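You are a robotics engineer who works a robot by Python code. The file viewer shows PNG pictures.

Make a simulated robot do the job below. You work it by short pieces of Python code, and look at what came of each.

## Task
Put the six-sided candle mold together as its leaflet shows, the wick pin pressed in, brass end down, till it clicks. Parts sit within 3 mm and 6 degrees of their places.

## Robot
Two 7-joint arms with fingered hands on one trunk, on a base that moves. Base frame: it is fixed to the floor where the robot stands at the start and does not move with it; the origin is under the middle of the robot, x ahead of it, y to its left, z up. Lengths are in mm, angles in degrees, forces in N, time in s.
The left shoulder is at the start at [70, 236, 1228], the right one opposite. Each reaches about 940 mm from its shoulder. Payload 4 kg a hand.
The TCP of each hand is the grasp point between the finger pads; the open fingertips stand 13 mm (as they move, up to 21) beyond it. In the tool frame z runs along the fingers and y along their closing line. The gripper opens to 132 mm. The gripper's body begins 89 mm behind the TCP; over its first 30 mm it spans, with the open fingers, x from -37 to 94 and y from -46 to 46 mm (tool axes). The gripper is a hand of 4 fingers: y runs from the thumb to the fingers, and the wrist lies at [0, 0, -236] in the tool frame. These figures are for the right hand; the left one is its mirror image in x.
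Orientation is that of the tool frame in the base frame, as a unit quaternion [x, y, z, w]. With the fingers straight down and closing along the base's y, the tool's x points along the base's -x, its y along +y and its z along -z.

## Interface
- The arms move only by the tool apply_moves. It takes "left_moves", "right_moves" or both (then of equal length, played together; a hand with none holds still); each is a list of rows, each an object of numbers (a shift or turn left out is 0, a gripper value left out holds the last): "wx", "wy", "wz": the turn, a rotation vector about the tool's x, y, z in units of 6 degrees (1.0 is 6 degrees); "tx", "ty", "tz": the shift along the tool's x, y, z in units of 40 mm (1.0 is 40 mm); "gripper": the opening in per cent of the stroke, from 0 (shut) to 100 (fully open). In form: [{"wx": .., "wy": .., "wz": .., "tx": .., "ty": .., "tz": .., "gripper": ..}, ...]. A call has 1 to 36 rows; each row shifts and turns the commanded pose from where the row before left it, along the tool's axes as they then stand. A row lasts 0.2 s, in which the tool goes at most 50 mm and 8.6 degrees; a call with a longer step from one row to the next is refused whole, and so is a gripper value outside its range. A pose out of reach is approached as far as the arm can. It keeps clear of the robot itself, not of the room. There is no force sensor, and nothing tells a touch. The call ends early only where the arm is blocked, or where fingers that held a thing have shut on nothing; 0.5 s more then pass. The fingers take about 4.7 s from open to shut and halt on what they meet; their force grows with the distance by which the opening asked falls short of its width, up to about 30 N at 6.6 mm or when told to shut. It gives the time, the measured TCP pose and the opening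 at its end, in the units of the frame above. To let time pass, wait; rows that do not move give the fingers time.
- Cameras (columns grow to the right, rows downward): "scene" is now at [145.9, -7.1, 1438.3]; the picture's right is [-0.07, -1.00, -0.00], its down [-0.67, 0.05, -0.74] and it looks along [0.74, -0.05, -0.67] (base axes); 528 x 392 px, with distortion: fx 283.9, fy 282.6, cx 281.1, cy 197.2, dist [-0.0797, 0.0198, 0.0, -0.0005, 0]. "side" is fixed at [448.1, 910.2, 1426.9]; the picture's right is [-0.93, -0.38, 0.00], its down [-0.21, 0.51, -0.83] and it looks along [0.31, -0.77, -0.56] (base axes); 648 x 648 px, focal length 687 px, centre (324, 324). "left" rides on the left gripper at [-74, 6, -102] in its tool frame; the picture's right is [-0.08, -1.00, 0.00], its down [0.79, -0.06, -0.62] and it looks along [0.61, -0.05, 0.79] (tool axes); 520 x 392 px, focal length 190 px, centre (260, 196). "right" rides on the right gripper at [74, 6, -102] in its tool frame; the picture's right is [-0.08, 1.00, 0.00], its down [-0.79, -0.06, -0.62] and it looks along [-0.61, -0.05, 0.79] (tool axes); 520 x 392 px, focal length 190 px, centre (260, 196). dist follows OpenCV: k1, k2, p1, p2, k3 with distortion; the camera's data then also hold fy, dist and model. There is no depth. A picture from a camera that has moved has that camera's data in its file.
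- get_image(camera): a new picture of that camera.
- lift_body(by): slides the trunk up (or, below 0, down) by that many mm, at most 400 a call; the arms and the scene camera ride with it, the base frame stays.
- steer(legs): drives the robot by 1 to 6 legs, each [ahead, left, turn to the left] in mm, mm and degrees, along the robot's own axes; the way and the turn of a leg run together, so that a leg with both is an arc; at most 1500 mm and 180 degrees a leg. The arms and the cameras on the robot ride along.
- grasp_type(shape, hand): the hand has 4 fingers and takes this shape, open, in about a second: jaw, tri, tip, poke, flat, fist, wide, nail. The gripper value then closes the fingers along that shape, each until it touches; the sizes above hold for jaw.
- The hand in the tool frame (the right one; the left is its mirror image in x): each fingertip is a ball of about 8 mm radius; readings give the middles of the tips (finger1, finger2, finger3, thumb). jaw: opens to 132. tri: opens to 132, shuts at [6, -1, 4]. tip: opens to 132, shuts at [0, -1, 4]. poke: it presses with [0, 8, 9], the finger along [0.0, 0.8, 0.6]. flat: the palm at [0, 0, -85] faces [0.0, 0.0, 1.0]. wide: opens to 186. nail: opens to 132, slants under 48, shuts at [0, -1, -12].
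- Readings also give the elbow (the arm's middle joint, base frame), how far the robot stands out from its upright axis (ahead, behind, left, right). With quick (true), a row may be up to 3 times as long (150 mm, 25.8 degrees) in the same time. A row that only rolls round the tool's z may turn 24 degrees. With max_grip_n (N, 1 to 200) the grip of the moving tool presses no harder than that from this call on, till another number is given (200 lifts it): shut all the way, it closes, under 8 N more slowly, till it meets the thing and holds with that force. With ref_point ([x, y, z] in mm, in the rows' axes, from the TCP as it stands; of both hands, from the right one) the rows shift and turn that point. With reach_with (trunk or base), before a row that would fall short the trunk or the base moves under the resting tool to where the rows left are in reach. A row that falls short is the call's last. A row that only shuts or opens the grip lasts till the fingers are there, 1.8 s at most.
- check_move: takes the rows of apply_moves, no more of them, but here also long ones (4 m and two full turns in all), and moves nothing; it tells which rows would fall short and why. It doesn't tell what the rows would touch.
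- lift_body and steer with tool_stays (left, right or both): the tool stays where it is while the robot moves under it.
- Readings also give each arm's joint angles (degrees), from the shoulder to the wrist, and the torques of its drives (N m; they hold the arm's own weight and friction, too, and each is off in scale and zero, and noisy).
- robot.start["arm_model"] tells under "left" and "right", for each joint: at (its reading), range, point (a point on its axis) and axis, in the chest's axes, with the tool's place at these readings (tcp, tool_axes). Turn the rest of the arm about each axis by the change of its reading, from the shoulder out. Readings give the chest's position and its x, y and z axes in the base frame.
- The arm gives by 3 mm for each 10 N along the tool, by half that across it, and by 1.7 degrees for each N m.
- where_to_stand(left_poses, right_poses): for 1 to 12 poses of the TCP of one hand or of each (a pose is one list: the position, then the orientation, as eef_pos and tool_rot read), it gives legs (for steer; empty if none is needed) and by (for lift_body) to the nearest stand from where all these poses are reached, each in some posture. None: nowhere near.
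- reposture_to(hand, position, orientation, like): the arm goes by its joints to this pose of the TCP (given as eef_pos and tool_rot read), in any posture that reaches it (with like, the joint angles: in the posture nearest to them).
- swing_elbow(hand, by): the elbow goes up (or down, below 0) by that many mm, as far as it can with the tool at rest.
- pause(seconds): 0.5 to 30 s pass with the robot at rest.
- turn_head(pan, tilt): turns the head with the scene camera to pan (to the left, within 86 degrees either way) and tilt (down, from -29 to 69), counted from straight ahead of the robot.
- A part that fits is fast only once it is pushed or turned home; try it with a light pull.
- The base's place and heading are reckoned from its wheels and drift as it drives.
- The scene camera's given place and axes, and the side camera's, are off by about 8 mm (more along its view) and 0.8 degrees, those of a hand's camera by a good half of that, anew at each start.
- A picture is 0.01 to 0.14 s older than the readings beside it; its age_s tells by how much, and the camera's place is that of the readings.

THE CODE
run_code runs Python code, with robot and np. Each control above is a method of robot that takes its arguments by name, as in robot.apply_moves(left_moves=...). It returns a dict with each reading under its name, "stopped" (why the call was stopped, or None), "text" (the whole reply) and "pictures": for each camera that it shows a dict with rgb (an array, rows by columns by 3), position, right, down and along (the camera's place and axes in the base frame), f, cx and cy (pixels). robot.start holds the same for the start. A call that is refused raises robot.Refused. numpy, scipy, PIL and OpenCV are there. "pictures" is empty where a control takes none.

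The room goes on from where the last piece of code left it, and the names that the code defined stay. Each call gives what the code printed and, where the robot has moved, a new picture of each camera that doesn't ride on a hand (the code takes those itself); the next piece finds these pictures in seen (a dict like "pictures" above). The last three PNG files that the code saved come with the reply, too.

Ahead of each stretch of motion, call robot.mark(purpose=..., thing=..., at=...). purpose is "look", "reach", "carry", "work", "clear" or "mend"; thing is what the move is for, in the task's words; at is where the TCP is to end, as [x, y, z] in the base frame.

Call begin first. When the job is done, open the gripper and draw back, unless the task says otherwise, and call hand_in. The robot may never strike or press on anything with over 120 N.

Request:
begin()

```text
The code runs in /workdir/runs/start0.
time_s: 0.0
left_eef_pos: [547.0, 162.4, 993.2]
left_tool_rot: [0.0, 1.0, 0.002, -0.001]
left_finger_gap: 131.6
left_shape: jaw
left_fingertips: [[-23.0, 74.0, 5.8], [0.4, 74.3, 5.6], [22.8, 74.7, 6.2], [-0.1, -76.0, 3.7]]
left_joint angles: [114.0, 29.9, -110.8, 97.6, -78.9, 19.3, -114.2]
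left_joint torques: [19.63, -1.68, 9.61, -2.5, 0.0, 0.14, -0.19]
left_elbow: [365.1, 383.2, 1348.2]
right_eef_pos: [455.8, -326.9, 1083.4]
right_tool_rot: [0.0, 1.0, 0.001, 0.0]
right_finger_gap: 131.9
right_shape: jaw
right_fingertips: [[23.0, 74.0, 3.7], [0.5, 74.1, 4.4], [-23.2, 74.4, 4.7], [-0.8, -75.3, 3.9]]
right_joint angles: [-21.4, 137.6, 27.2, 118.0, -63.8, 36.0, 57.3]
right_joint torques: [12.78, 5.88, 6.07, -3.32, -0.07, 0.1, -0.12]
right_elbow: [191.4, -459.1, 1468.0]
trunk travel left (down, up): [-707.0, 233.0]
robot x, y, heading: [0.5, 1.6, 0.3]
stands out: [647.0, 288.0, 460.0, 544.0]
chest position: [4.0, -0.0, 1227.6]
chest axes: [[1.0, 0.0, -0.0034], [0.0, 1.0, 0.0005], [0.0034, -0.0005, 1.0]]
head pan, tilt: [-4.0, 42.2]
at 0 s; pictures: scene, side
```

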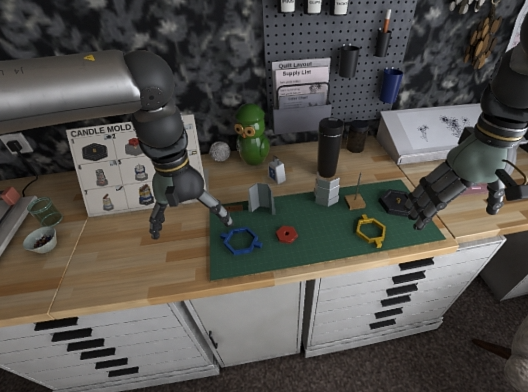

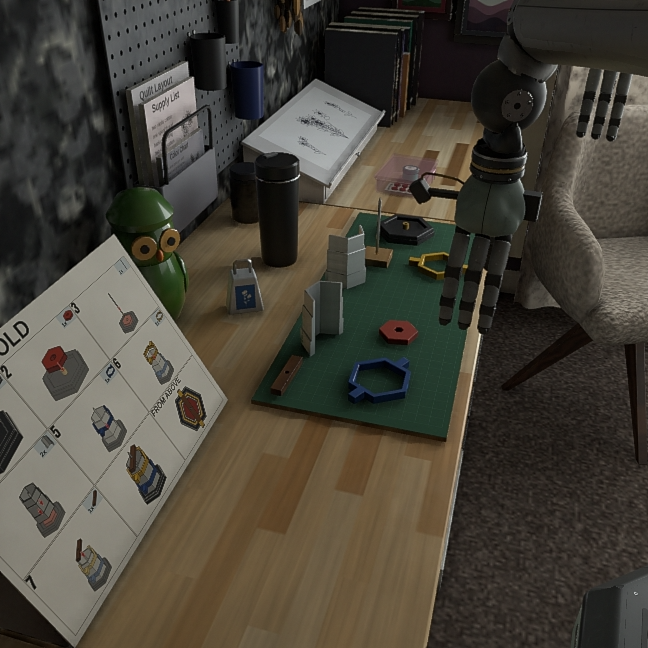

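```python
from PIL import Image
import cv2, json
P={}
def snap(cam,name=None,scale=2):
    r=robot.get_image(camera=cam)
    p=r['pictures'][cam]
    if name:
        P[name]=p
        im=Image.fromarray(p['rgb'])
        im.resize((im.width*scale,im.height*scale),Image.LANCZOS).save(name+'.png')
    return p
print(robot.start.keys())
print(robot.start['arm_model'])
for c in ['scene','side','left','right']:
    p=snap(c,c+'0')
    print(c,{k:v for k,v in p.items() if k!='rgb'})
```

```text
dict_keys(['stopped', 'text', 'time_s', 'left_eef_pos', 'left_tool_rot', 'left_finger_gap', 'left_shape', 'left_fingertips', 'left_joint angles', 'left_joint torques', 'left_elbow', 'right_eef_pos', 'right_tool_rot', 'right_finger_gap', 'right_shape', 'right_fingertips', 'right_joint angles', 'right_joint torques', 'right_elbow', 'trunk travel left (down, up)', 'robot x, y, heading', 'stands out', 'chest position', 'chest axes', 'head pan, tilt', 'pictures', 'arm_model'])
{'left': {'at': [114.02, 29.85, -110.81, 97.57, -78.94, 19.28, -114.17], 'range': [[-66.0, 170.0], [-23.0, 147.0], [-147.0, 147.0], [2.0, 144.0], [-84.0, 84.0], [-115.0, 115.0], [-172.0, 172.0]], 'point': [[65.8, 162.9, 0.4], [65.8, 236.2, 0.4], [148.2, 288.0, 37.4], [358.4, 383.7, 119.7], [514.6, 152.3, 80.3], [538.6, 162.9, 6.3], [538.9, 162.9, -48.7]], 'axis': [[0.0, -1.0, 0.0005], [-0.4102, 0.0005, 0.912], [-0.791, -0.4979, -0.3556], [0.2222, 0.3077, -0.9252], [-0.8592, -0.3868, -0.335], [-0.4098, 0.9122, -0.0024], [-0.0056, 0.0002, 1.0]], 'slides': [False, False, False, False, False, False, False], 'tcp': [539.9, 162.8, -230.0], 'tool_axes': [[-1.0, -0.0004, -0.0056], [-0.0004, 1.0, -0.0002], [0.0056, -0.0002, -1.0]]}, 'right': {'at': [-21.36, 137.6, 27.21, 118.0, -63.78, 36.03, 57.31], 'range': [[-66.0, 170.0],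 [-23.0, 147.0], [-147.0, 147.0], [2.0, 144.0], [-84.0, 84.0], [-115.0, 115.0], [-172.0, 172.0]], 'point': [[65.8, -161.6, 0.6], [65.8, -234.9, 0.6], [93.6, -305.1, 72.4], [187.9, -458.4, 238.9], [406.8, -299.9, 158.5], [446.1, -324.9, 95.3], [446.4, -324.9, 40.3]], 'axis': [[0.0, -1.0, 0.0005], [-0.9325, 0.0002, 0.3611], [0.2667, -0.674, 0.689], [-0.2098, 0.6571, 0.724], [0.677, -0.4366, 0.5925], [0.5402, 0.8416, 0.0029], [0.006, -0.0004, -1.0]], 'slides': [False, False, False, False, False, False, False], 'tcp': [447.5, -325.0, -141.1], 'tool_axes': [[-1.0, 0.0001, -0.006], [0.0001, 1.0, -0.0004], [0.006, -0.0004, -1.0]]}}
scene {'position': array([ 145.9,   -7.1, 1438.3]), 'right': array([-6.910e-02, -9.976e-01, -3.000e-04]), 'down': array([-0.6729,  0.0468, -0.7382]), 'along': array([ 0.7365, -0.0508, -0.6746]), 'f': 283.9, 'cx': 281.1, 'cy': 197.2, 'fy': 282.6, 'dist': array([-0.0797,  0.0198,  0.    , -0.0005,  0.    ]), 'model': 'radial', 'age_s': 0.022}
side {'position': array([ 448.1,  910.2, 1426.9]), 'right': array([-0.9258, -0.3779,  0.    ]), 'down': array([-0.2101,  0.5146, -0.8313]), 'along': array([ 0.3142, -0.7696, -0.5558]), 'f': 687.4, 'cx': 324.0, 'cy': 324.0, 'age_s': 0.074}
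left {'position': array([ 619.6,  167. , 1094.2]), 'right': array([ 7.670e-02, -9.971e-01, -2.000e-04]), 'down': array([-0.7845, -0.0605,  0.6172]), 'along': array([-0.6154, -0.0472, -0.7867]), 'f': 189.7, 'cx': 260.0, 'cy': 196.0, 'age_s': 0.039}
right {'position': array([ 381.9, -319.5, 1184.4]), 'right': array([0.0779, 0.997 , 0.001 ]), 'down': array([ 0.785 , -0.0619,  0.6164]), 'along': array([ 0.6146, -0.0472, -0.7874]), 'f': 189.7, 'cx': 260.0, 'cy': 196.0, 'age_s': 0.031}
at 0 s; pictures: side0.png, left0.png, right0.png
```

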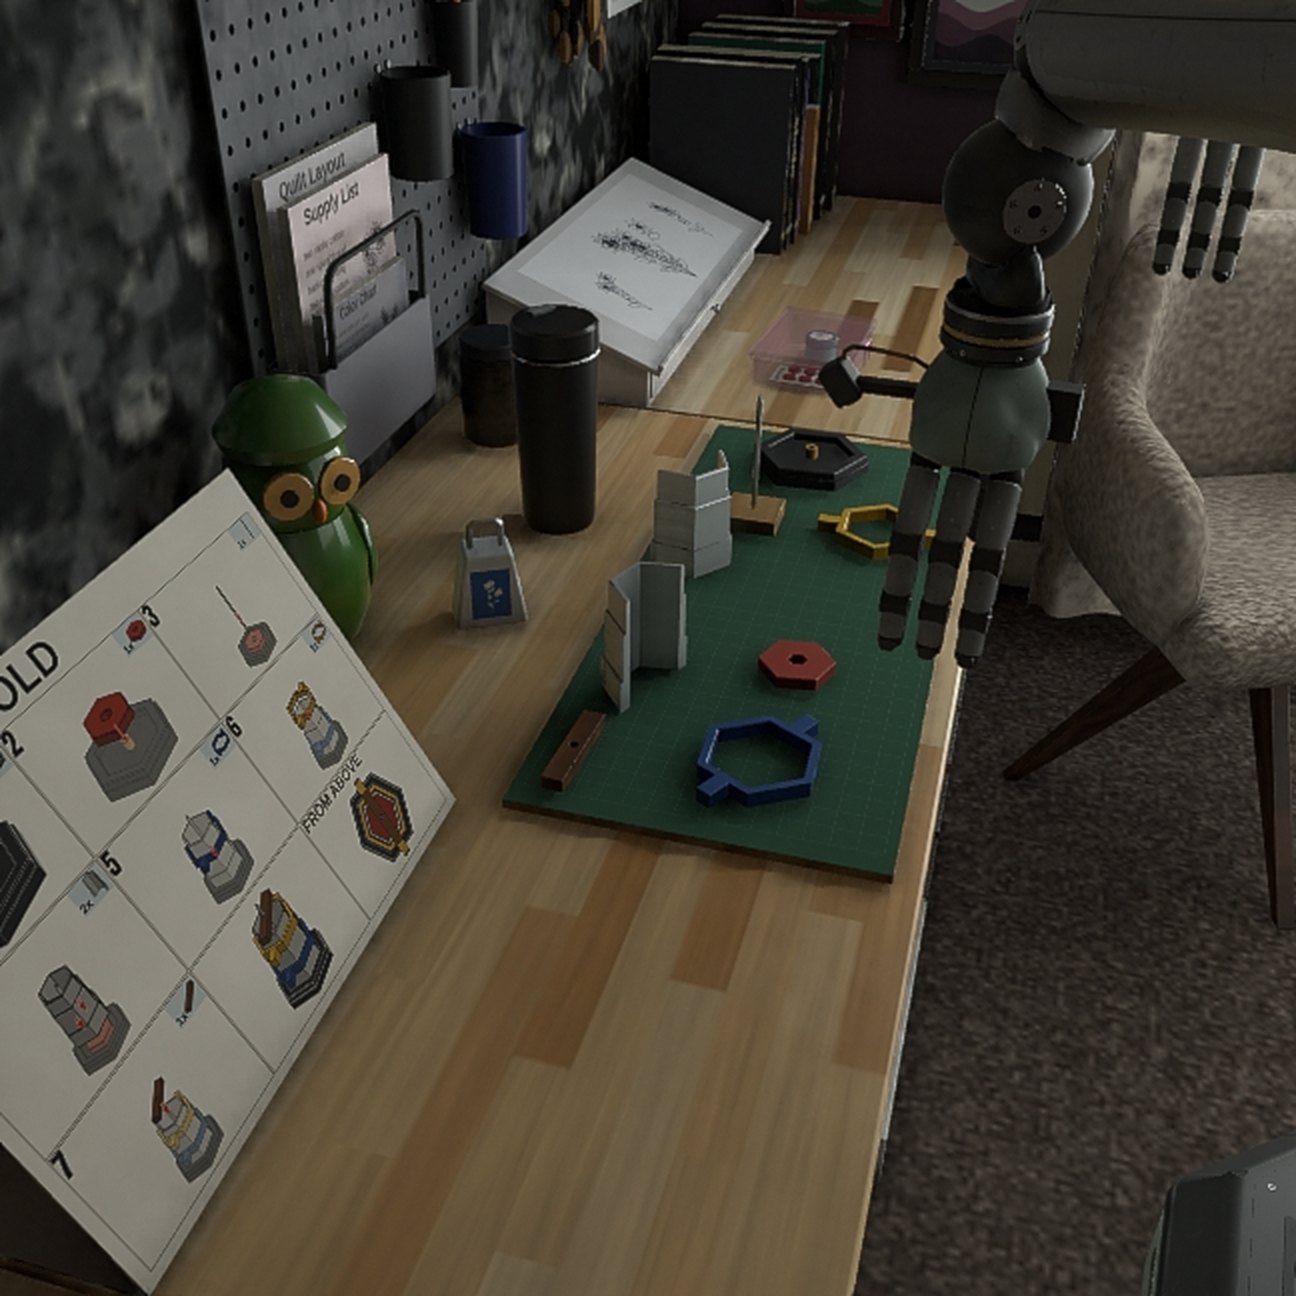

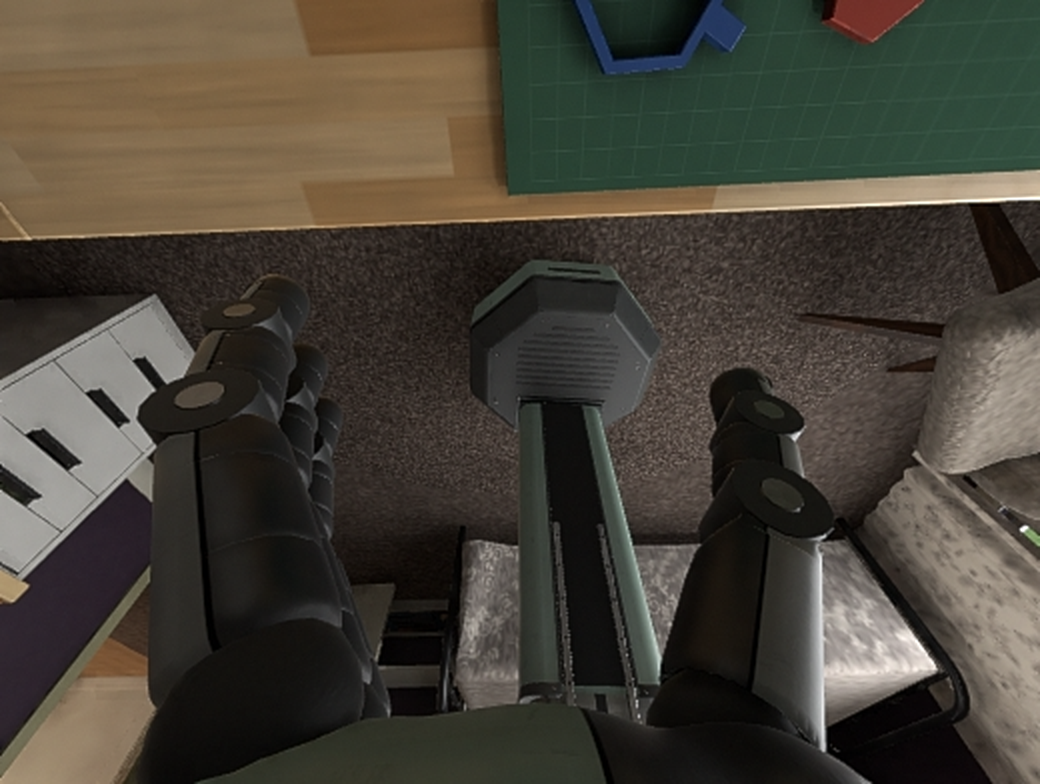

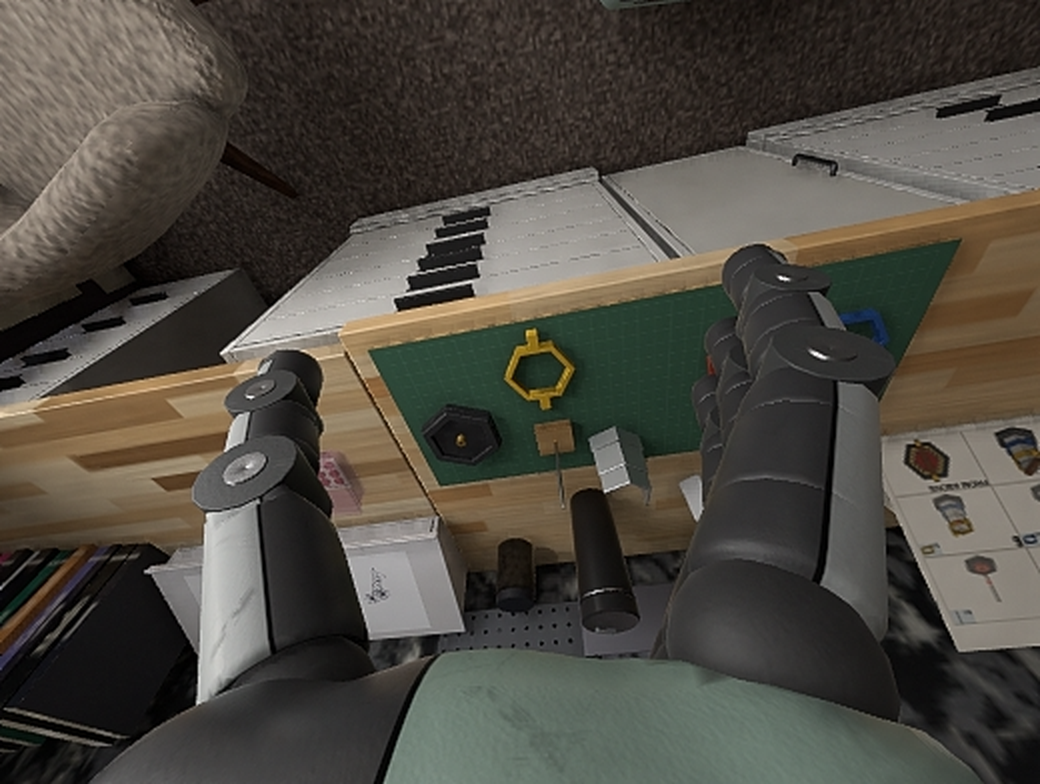

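```python
def crop(p,box,scale,name,gamma=1.0,grid=0):
    rgb=p['rgb'] if isinstance(p,dict) else p
    x0,y0,x1,y1=box
    a=rgb[y0:y1,x0:x1].astype(float)
    if gamma!=1: a=255*(a/255)**gamma
    im=cv2.resize(a.clip(0,255).astype(np.uint8),None,fx=scale,fy=scale,interpolation=cv2.INTER_CUBIC)
    if grid:
        for x in range((x0//grid+1)*grid,x1,grid):
            X=int((x-x0+.5)*scale); cv2.line(im,(X,0),(X,8),(255,255,0),1); cv2.putText(im,str(x),(X-12,20),0,0.4,(255,255,0),1)
        for y in range((y0//grid+1)*grid,y1,grid):
            Y=int((y-y0+.5)*scale); cv2.line(im,(0,Y),(8,Y),(255,255,0),1); cv2.putText(im,str(y),(10,Y+4),0,0.4,(255,255,0),1)
    Image.fromarray(im).save(name+'.png')
def avg(cam,n=6):
    ps=[robot.get_image(camera=cam)['pictures'][cam] for i in range(n)]
    p=dict(ps[0]); p['rgb']=np.mean([q['rgb'].astype(float) for q in ps],0).round().astype(np.uint8)
    print(cam,'noise',np.std([q['rgb'].astype(float) for q in ps],0).mean())
    return p
P['side0']=avg('side');P['scene0']=avg('scene');P['right0']=avg('right');P['left0']=avg('left')
# rectify leaflet
src=np.float32([[114,234.5],[228,400],[76,647],[0,378]])
crop(P['side0'],(0,230,240,648),4,'leaf',0.8)
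crop(P['scene0'],(195,160,455,290),5,'sc',0.8,20)
crop(P['side0'],(245,180,485,440),5,'sd',0.7,20)
```

```text
side noise 0.662024304963089
scene noise 0.6732096346024258
right noise 2.2040530940543244
left noise 3.028990537550877
at 0 s; pictures: leaf.png, sc.png, sd.png
```

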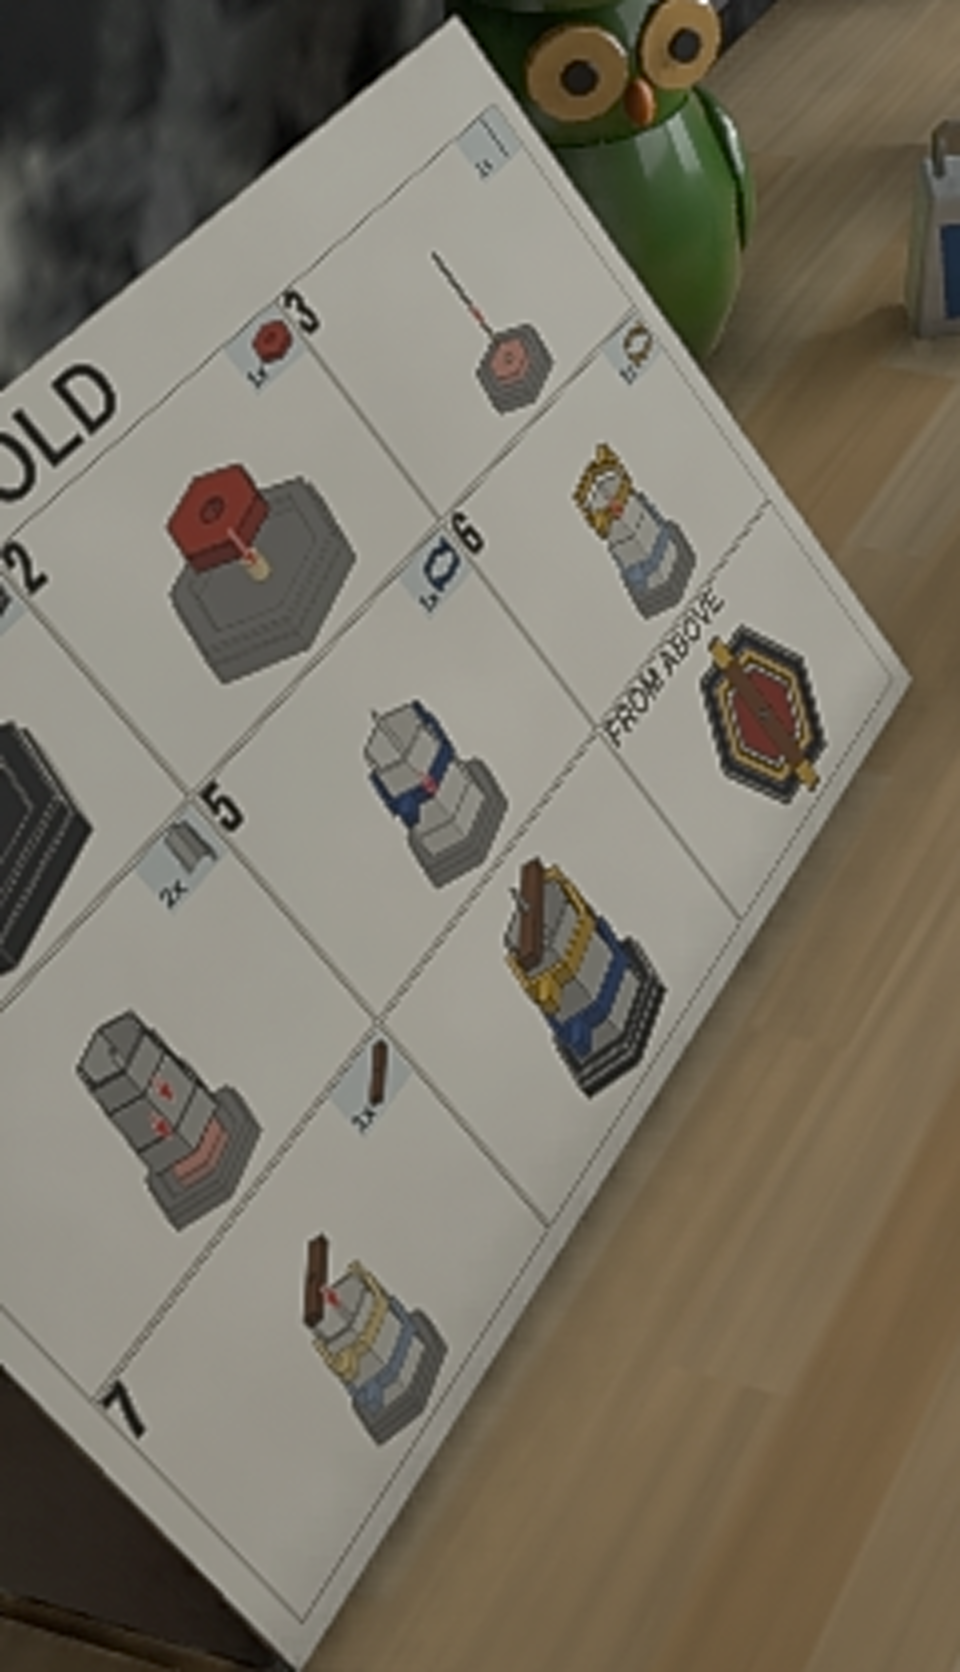

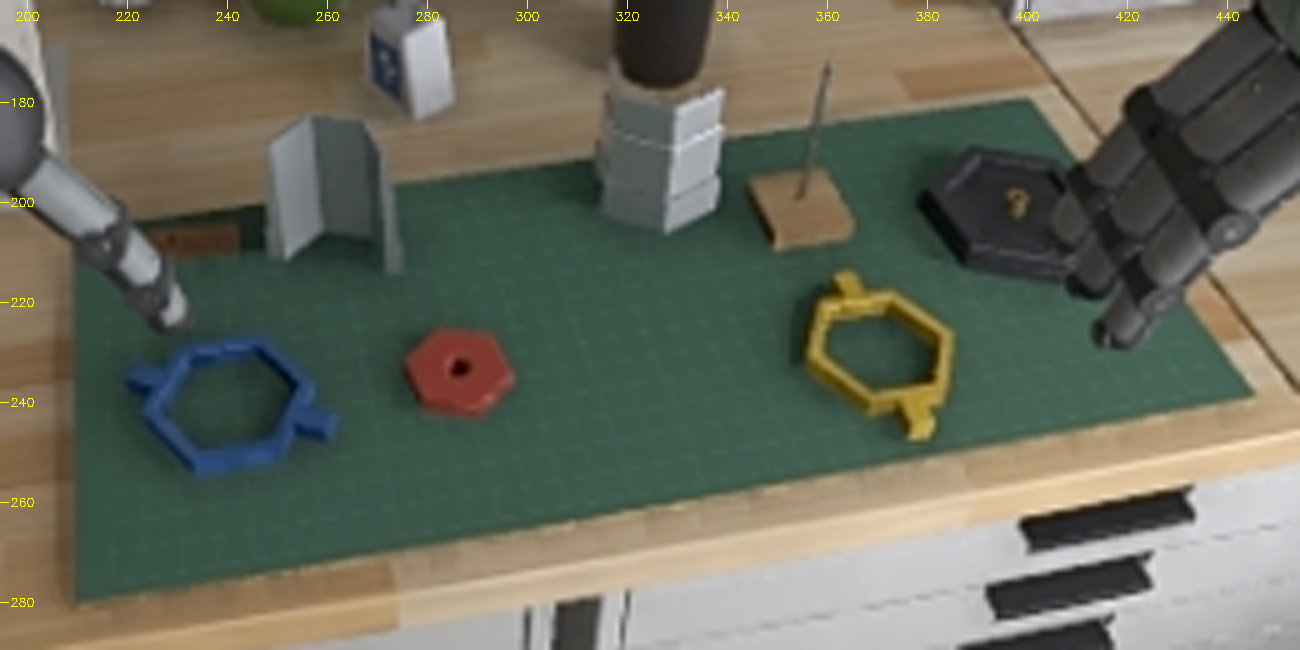

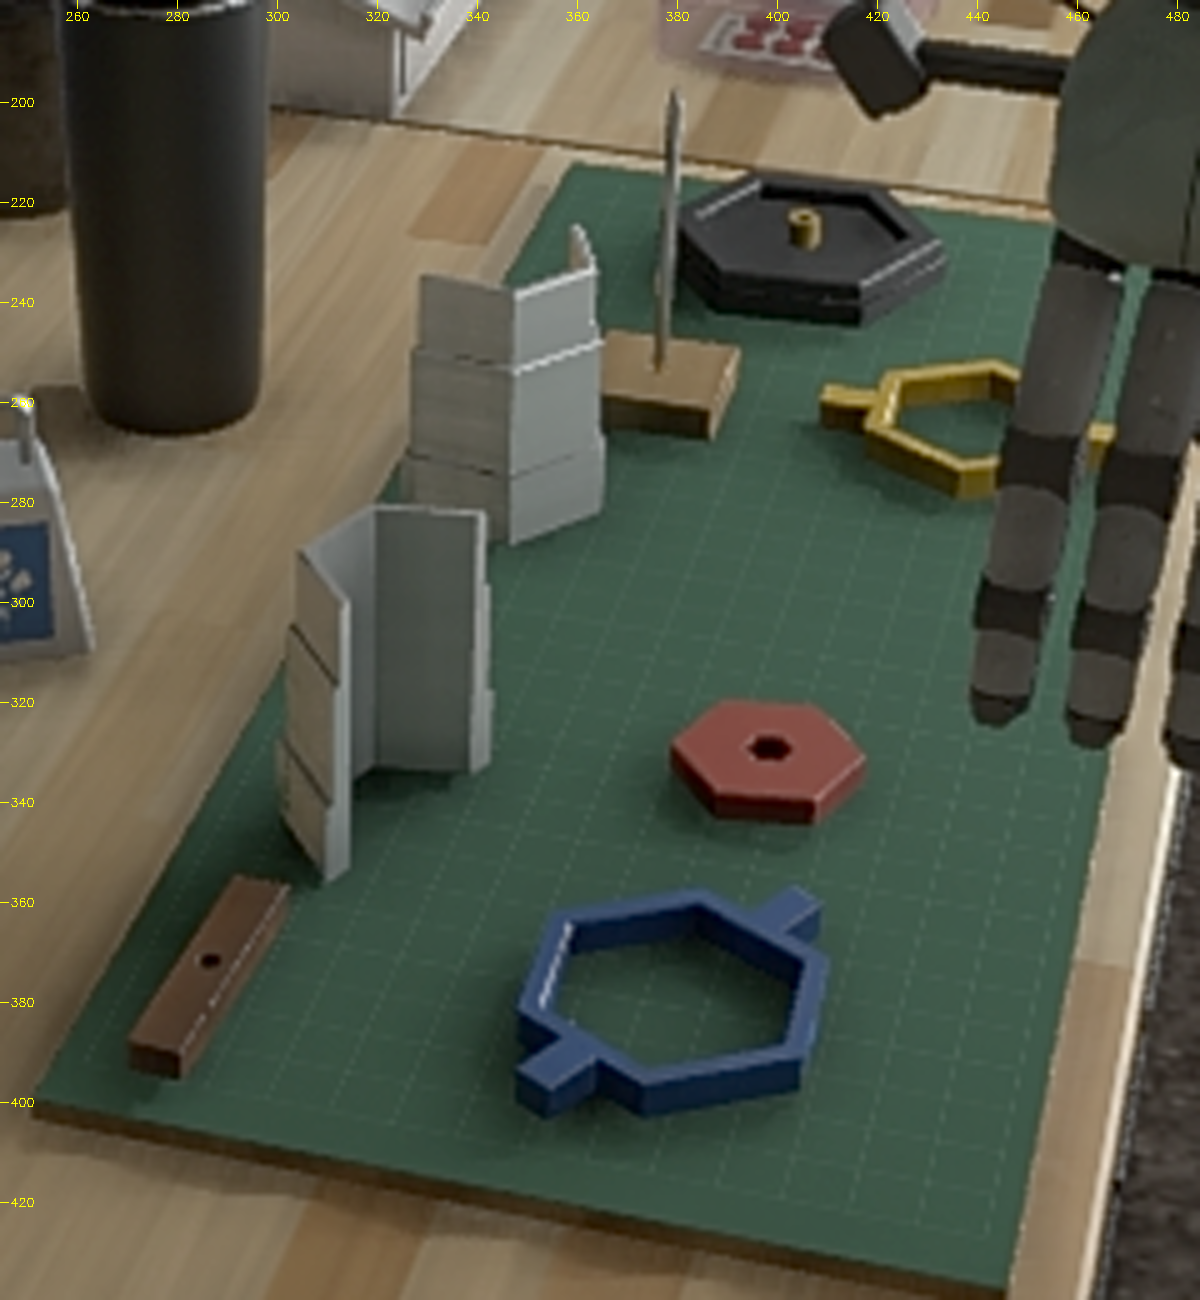

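```python
pts=np.float32([[497,105],[893,680],[303,1622],[195,797],[440,520],[378,1022],[598,730],[548,1224],[738,918],[95,1400],[770,502]])/4+np.float32([-.5,230-.5])
W,H=600,420
dst=np.float32([[3,0],[3,3],[0,3],[1,1],[2,1],[1,2],[2,2],[1,3],[2,3],[0,2],[3,2]])*np.float32([W,H])
Hm,_=cv2.findHomography(pts,dst)
a=(255*(P['side0']['rgb']/255.)**0.7).astype(np.uint8)
w=cv2.warpPerspective(a,Hm,(3*W,3*H),flags=cv2.INTER_CUBIC)
Image.fromarray(w).save('leafr.png')
crop(w,(600,840,1800,1260),1.5,'leafr2')
crop(P['scene0'],(60,110,210,220),8,'leafs')
```

```text
at 0 s; pictures: leafr.png, leafr2.png, leafs.png
```

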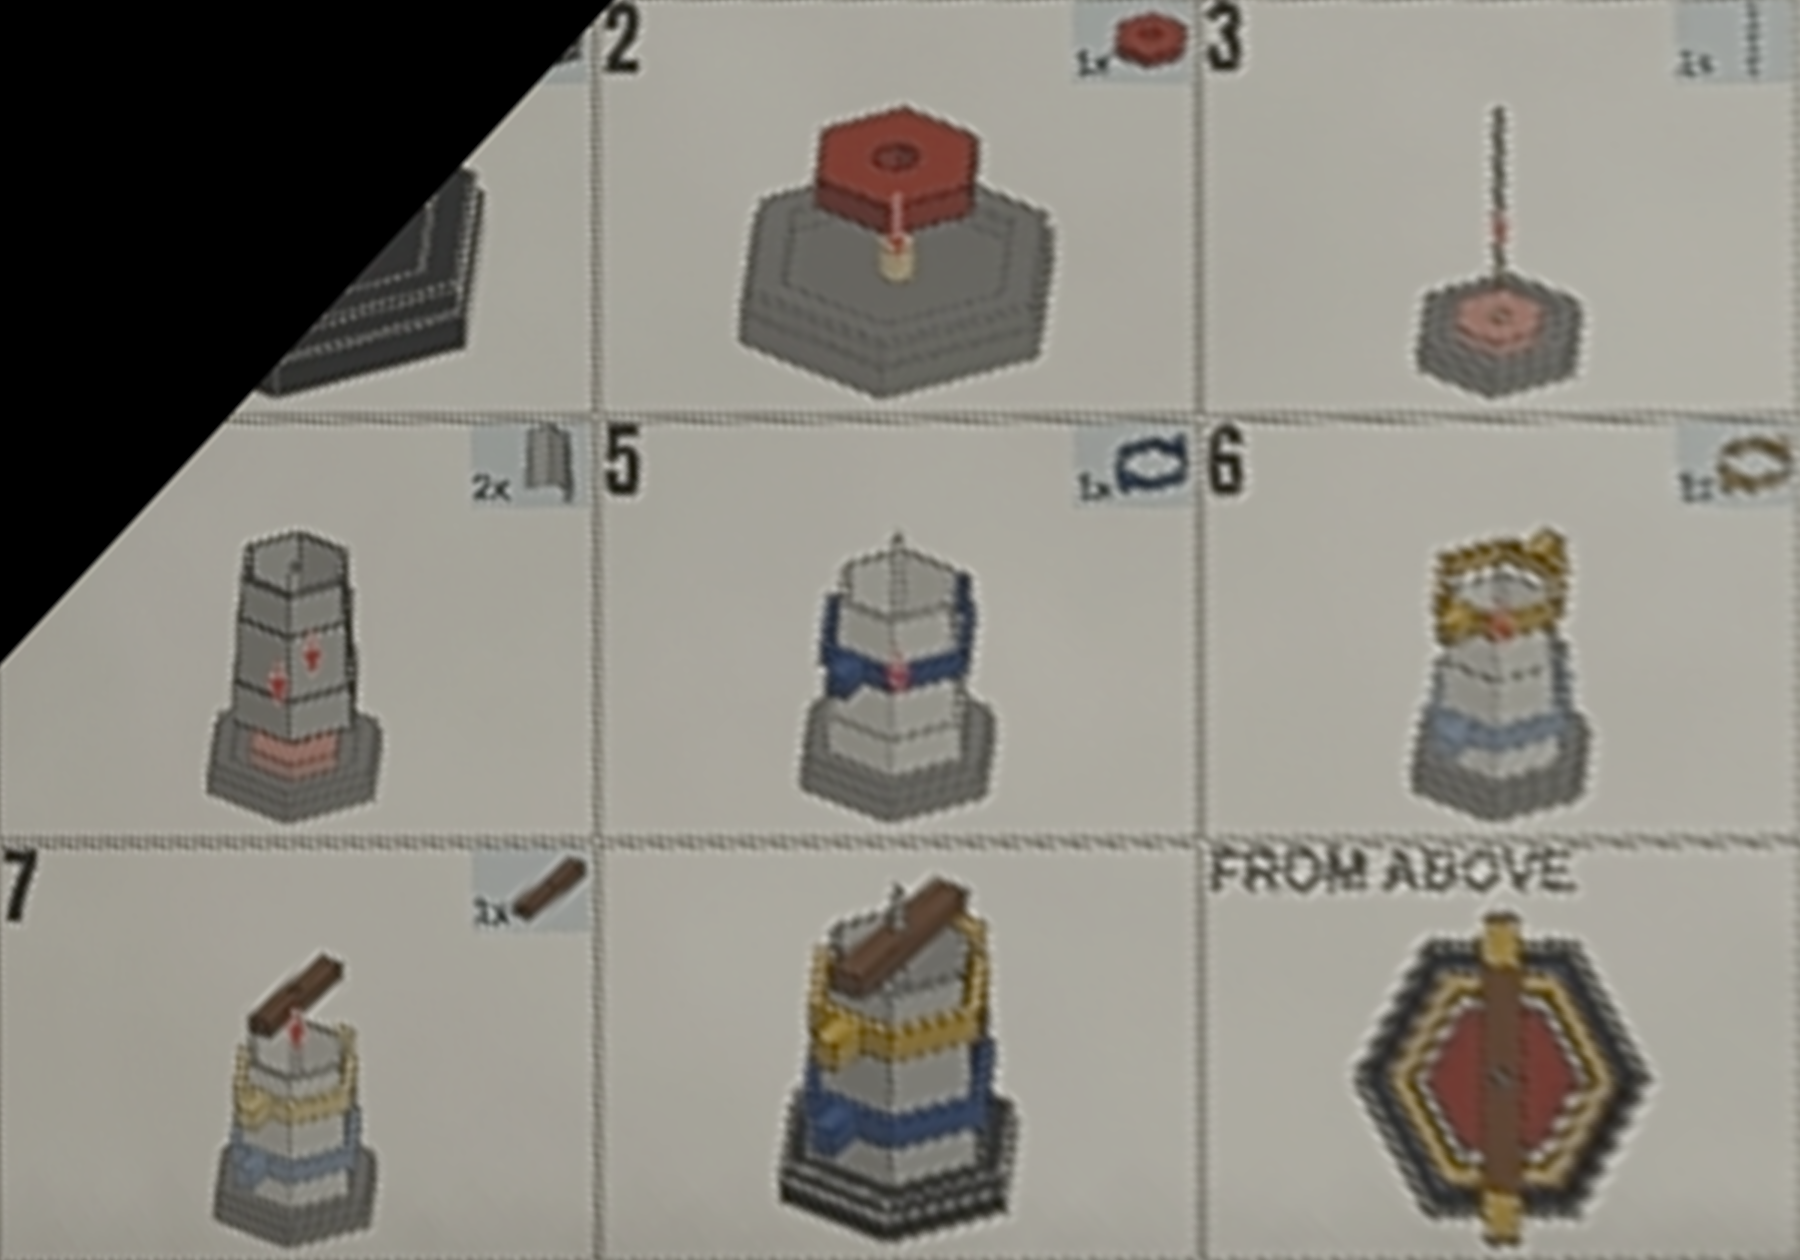

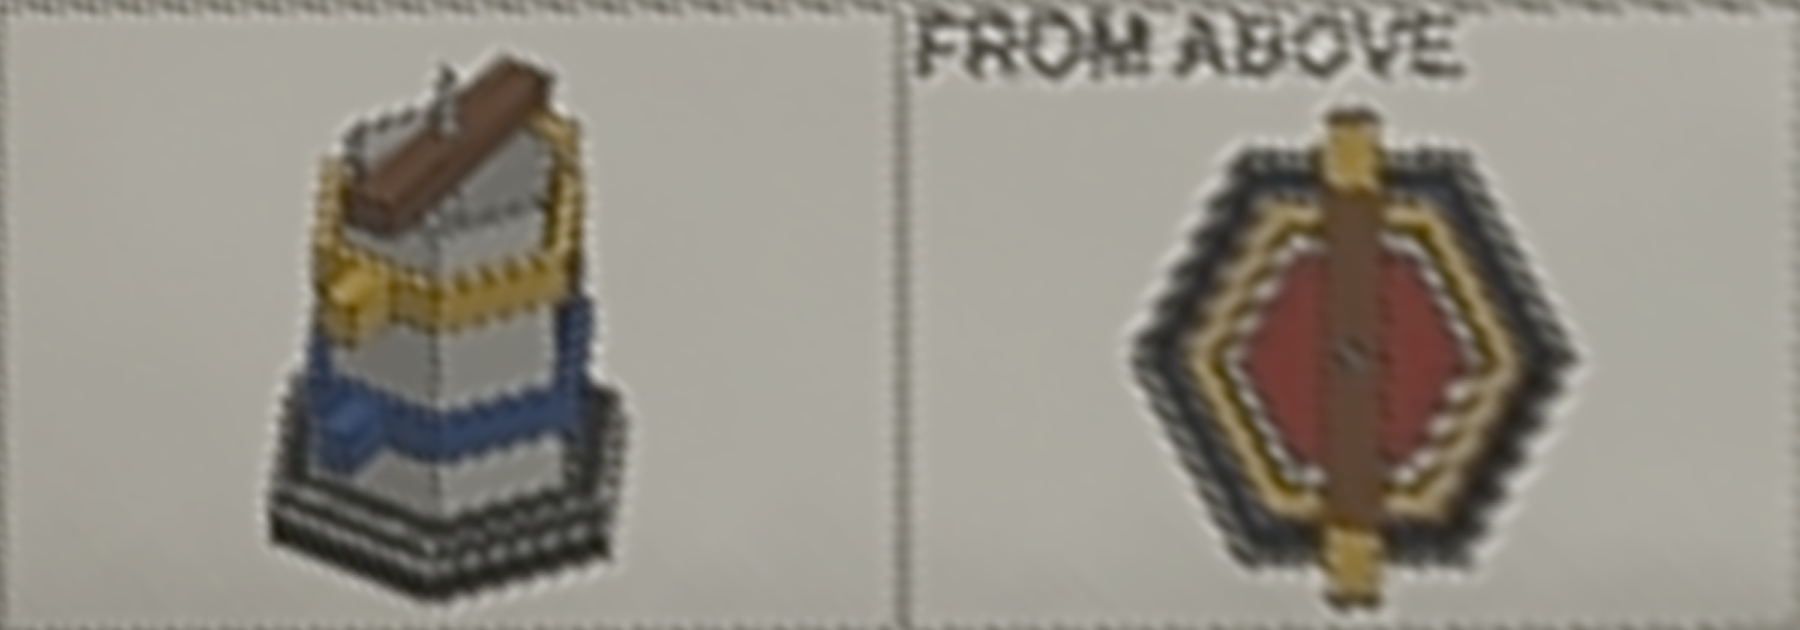

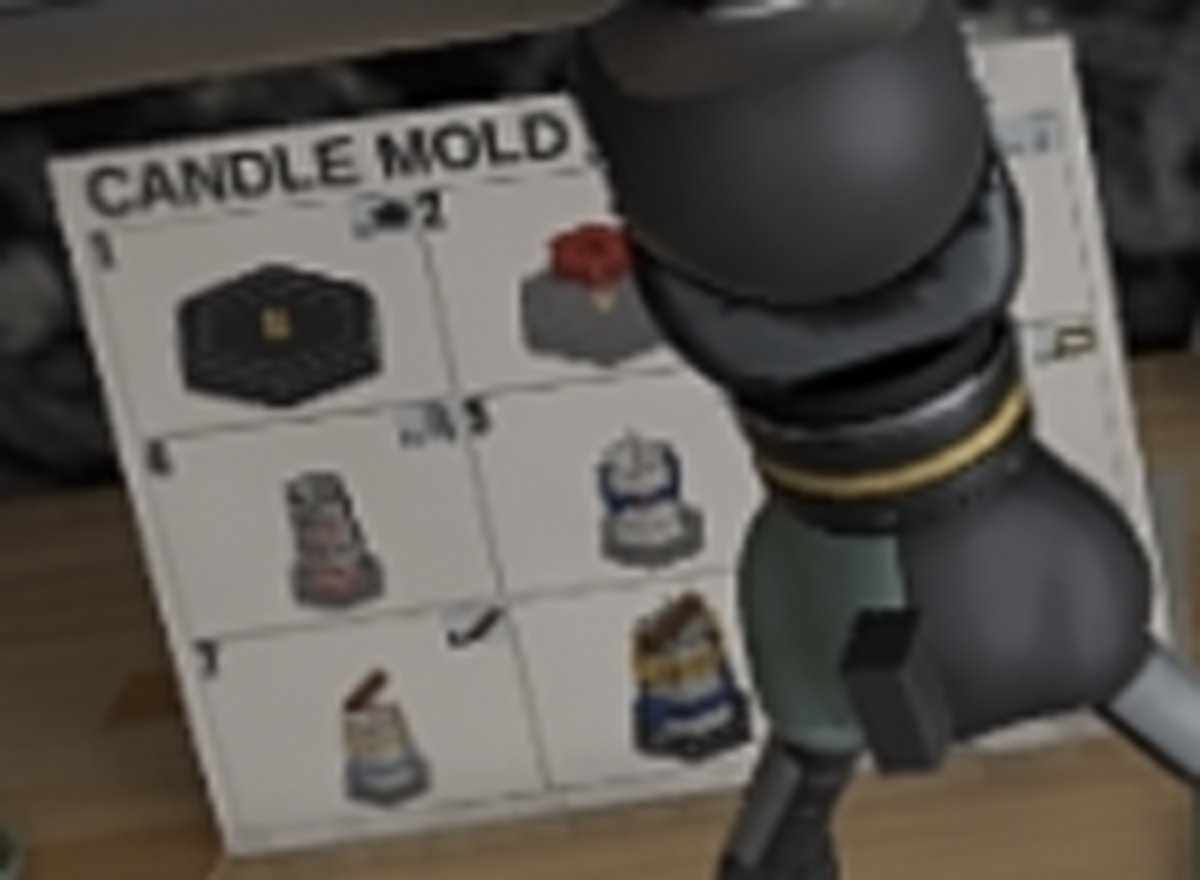

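```python
from scipy.spatial.transform import Rotation as Rot
from scipy.optimize import least_squares
np.set_printoptions(precision=2,suppress=True,linewidth=160)
def camR(p):
    M=np.array([p['right'],p['down'],p['along']],float).T
    u,s,vt=np.linalg.svd(M); return u@vt
def proj(p,X):
    X=np.atleast_2d(X).astype(float); c=(X-p['position'])@camR(p)
    x=c[:,0]/c[:,2]; y=c[:,1]/c[:,2]
    if 'dist' in p:
        k1,k2,p1,p2,k3=p['dist']; r2=x*x+y*y; k=1+k1*r2+k2*r2*r2+k3*r2**3
        x,y=x*k+2*p1*x*y+p2*(r2+2*x*x), y*k+p1*(r2+2*y*y)+2*p2*x*y
    return np.c_[p['f']*x+p['cx'],p.get('fy',p['f'])*y+p['cy']]+p.get('off',-0.5)
def ray(p,uv):
    uv=np.atleast_2d(uv).astype(float)-p.get('off',-0.5)
    K=np.array([[p['f'],0,p['cx']],[0,p.get('fy',p['f']),p['cy']],[0,0,1]])
    n=cv2.undistortPoints(uv.reshape(-1,1,2),K,np.array(p.get('dist',np.zeros(5)),float)).reshape(-1,2)
    d=np.c_[n,np.ones(len(n))]@camR(p).T
    return d/np.linalg.norm(d,axis=1,keepdims=True)
def onz(p,uv,z):
    d=ray(p,uv); t=(z-p['position'][2])/d[:,2]; return p['position']+d*t[:,None]
def tri(obs):
    A=np.zeros((3,3));b=np.zeros(3)
    for p,uv in obs:
        d=ray(p,uv)[0]; M=np.eye(3)-np.outer(d,d); A+=M; b+=M@p['position']
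    X=np.linalg.solve(A,b)
    return X,[ (proj(p,X)[0]-uv).round(1) for p,uv in obs]
def c2(box,s,x,y): return (box[0]+(x+.5)/s-.5, box[1]+(y+.5)/s-.5)
S=lambda x,y:c2((195,160),5,x,y); D=lambda x,y:c2((245,180),5,x,y)
sc,sd,r0,l0=P['scene0'],P['side0'],P['right0'],P['left0']
print('mat NL',tri([(sc,S(77,603)),(sd,D(1008,1287)),(l0,(254,96.5))]))
print('mat FR',tri([(sc,S(1030,98)),(sd,D(573,163)),(r0,(219.5,243))]))
print('mat NR',tri([(sc,S(1256,394)),(r0,(183.5,174.5))]))
print('red',tri([(sc,S(460,368)),(sd,D(770,747))]))
print('post',tri([(sc,S(1018,195)),(sd,D(805,214)),(r0,(230,221))]))
print('pin top',tri([(sc,S(828,62)),(sd,D(676,88)),(r0,(281,253.5))]))
print('pin bot',tri([(sc,S(802,197)),(sd,D(660,370))]))
print('bar',tri([(sc,S(170,240)),(sd,D(210,960))]))
crop(r0,(175,140,355,270),7,'r0',0.7,20)
crop(sd,(360,190,440,275),12,'sd',0.6,10)
```

```text
mat NL (array([561.82, 165.97, 748.73]), [array([-3.4,  3.3]), array([ 0.1, -4.1]), array([ 3.4, -4.6])])
mat FR (array([ 941.79, -515.92,  748.4 ]), [array([-2.4,  4.5]), array([-1.1, -4.1]), array([-1.6,  2.3])])
mat NR (array([ 583.15, -489.41,  848.87]), [array([1.9, 1.9]), array([2.2, 2.6])])
red (array([708.9 , -62.75, 755.83]), [array([-0.6,  2.8]), array([-3. , -4.1])])
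post (array([ 808.64, -449.11,  773.46]), [array([-2.2,  5.1]), array([-0.9, -3.7]), array([-1.4,  3.2])])
pin top (array([ 824.04, -299.27,  888.06]), [array([-1.6,  4.5]), array([-0.7, -2.9]), array([-1.1,  3.4])])
pin bot (array([ 834.15, -310.37,  762.89]), [array([-0.7,  3.8]), array([-3.1, -5.7])])
bar (array([837.23, 123.84, 756.39]), [array([-0.4,  2.1]), array([-2.5, -3.7])])
at 0 s; pictures: r0.png, sd.png
```

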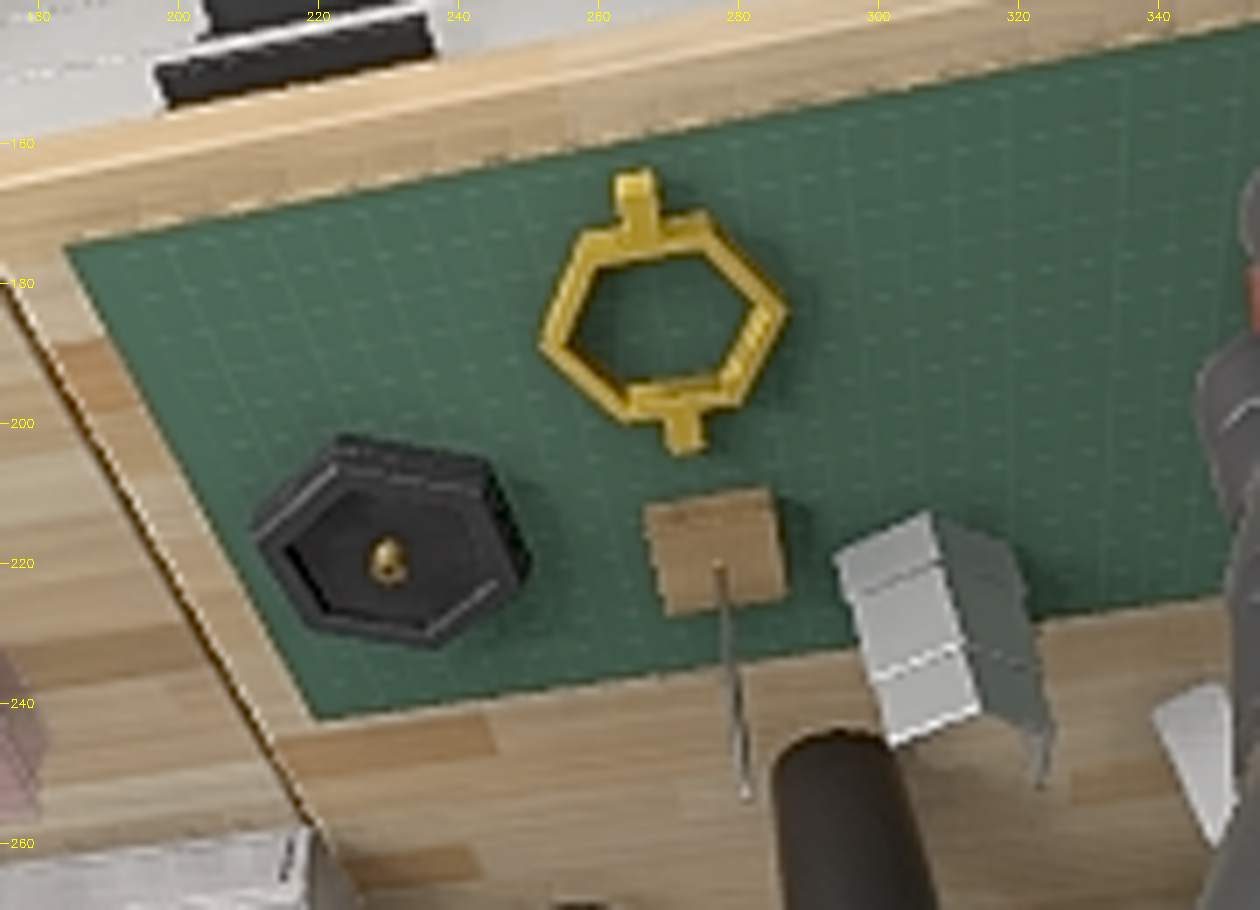

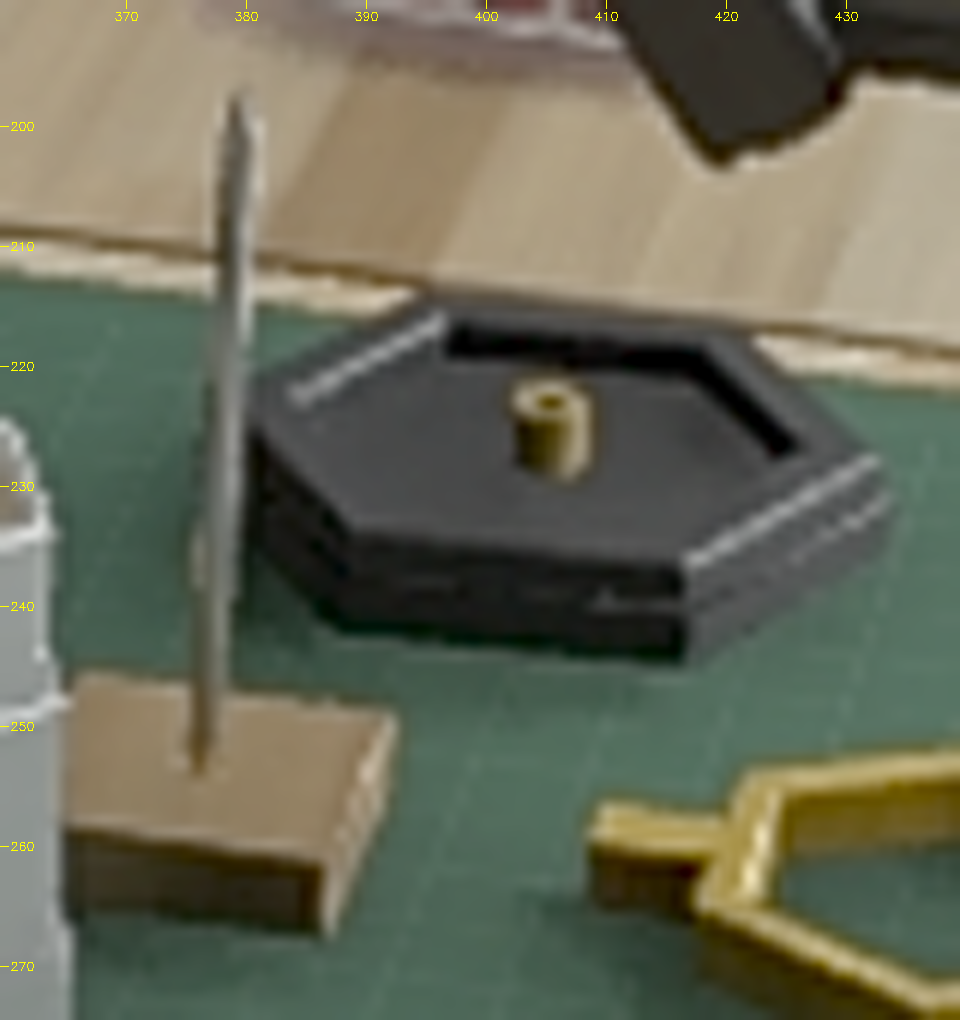

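```python
crop(sd,(262,215,372,400),7,'sd',0.7,10)
crop(sd,(340,310,425,410),12,'sd2',0.6,10)
crop(sc,(240,165,400,255),9,'sc',0.8,10)
```

```text
at 0 s; pictures: sd.png, sd2.png, sc.png
```

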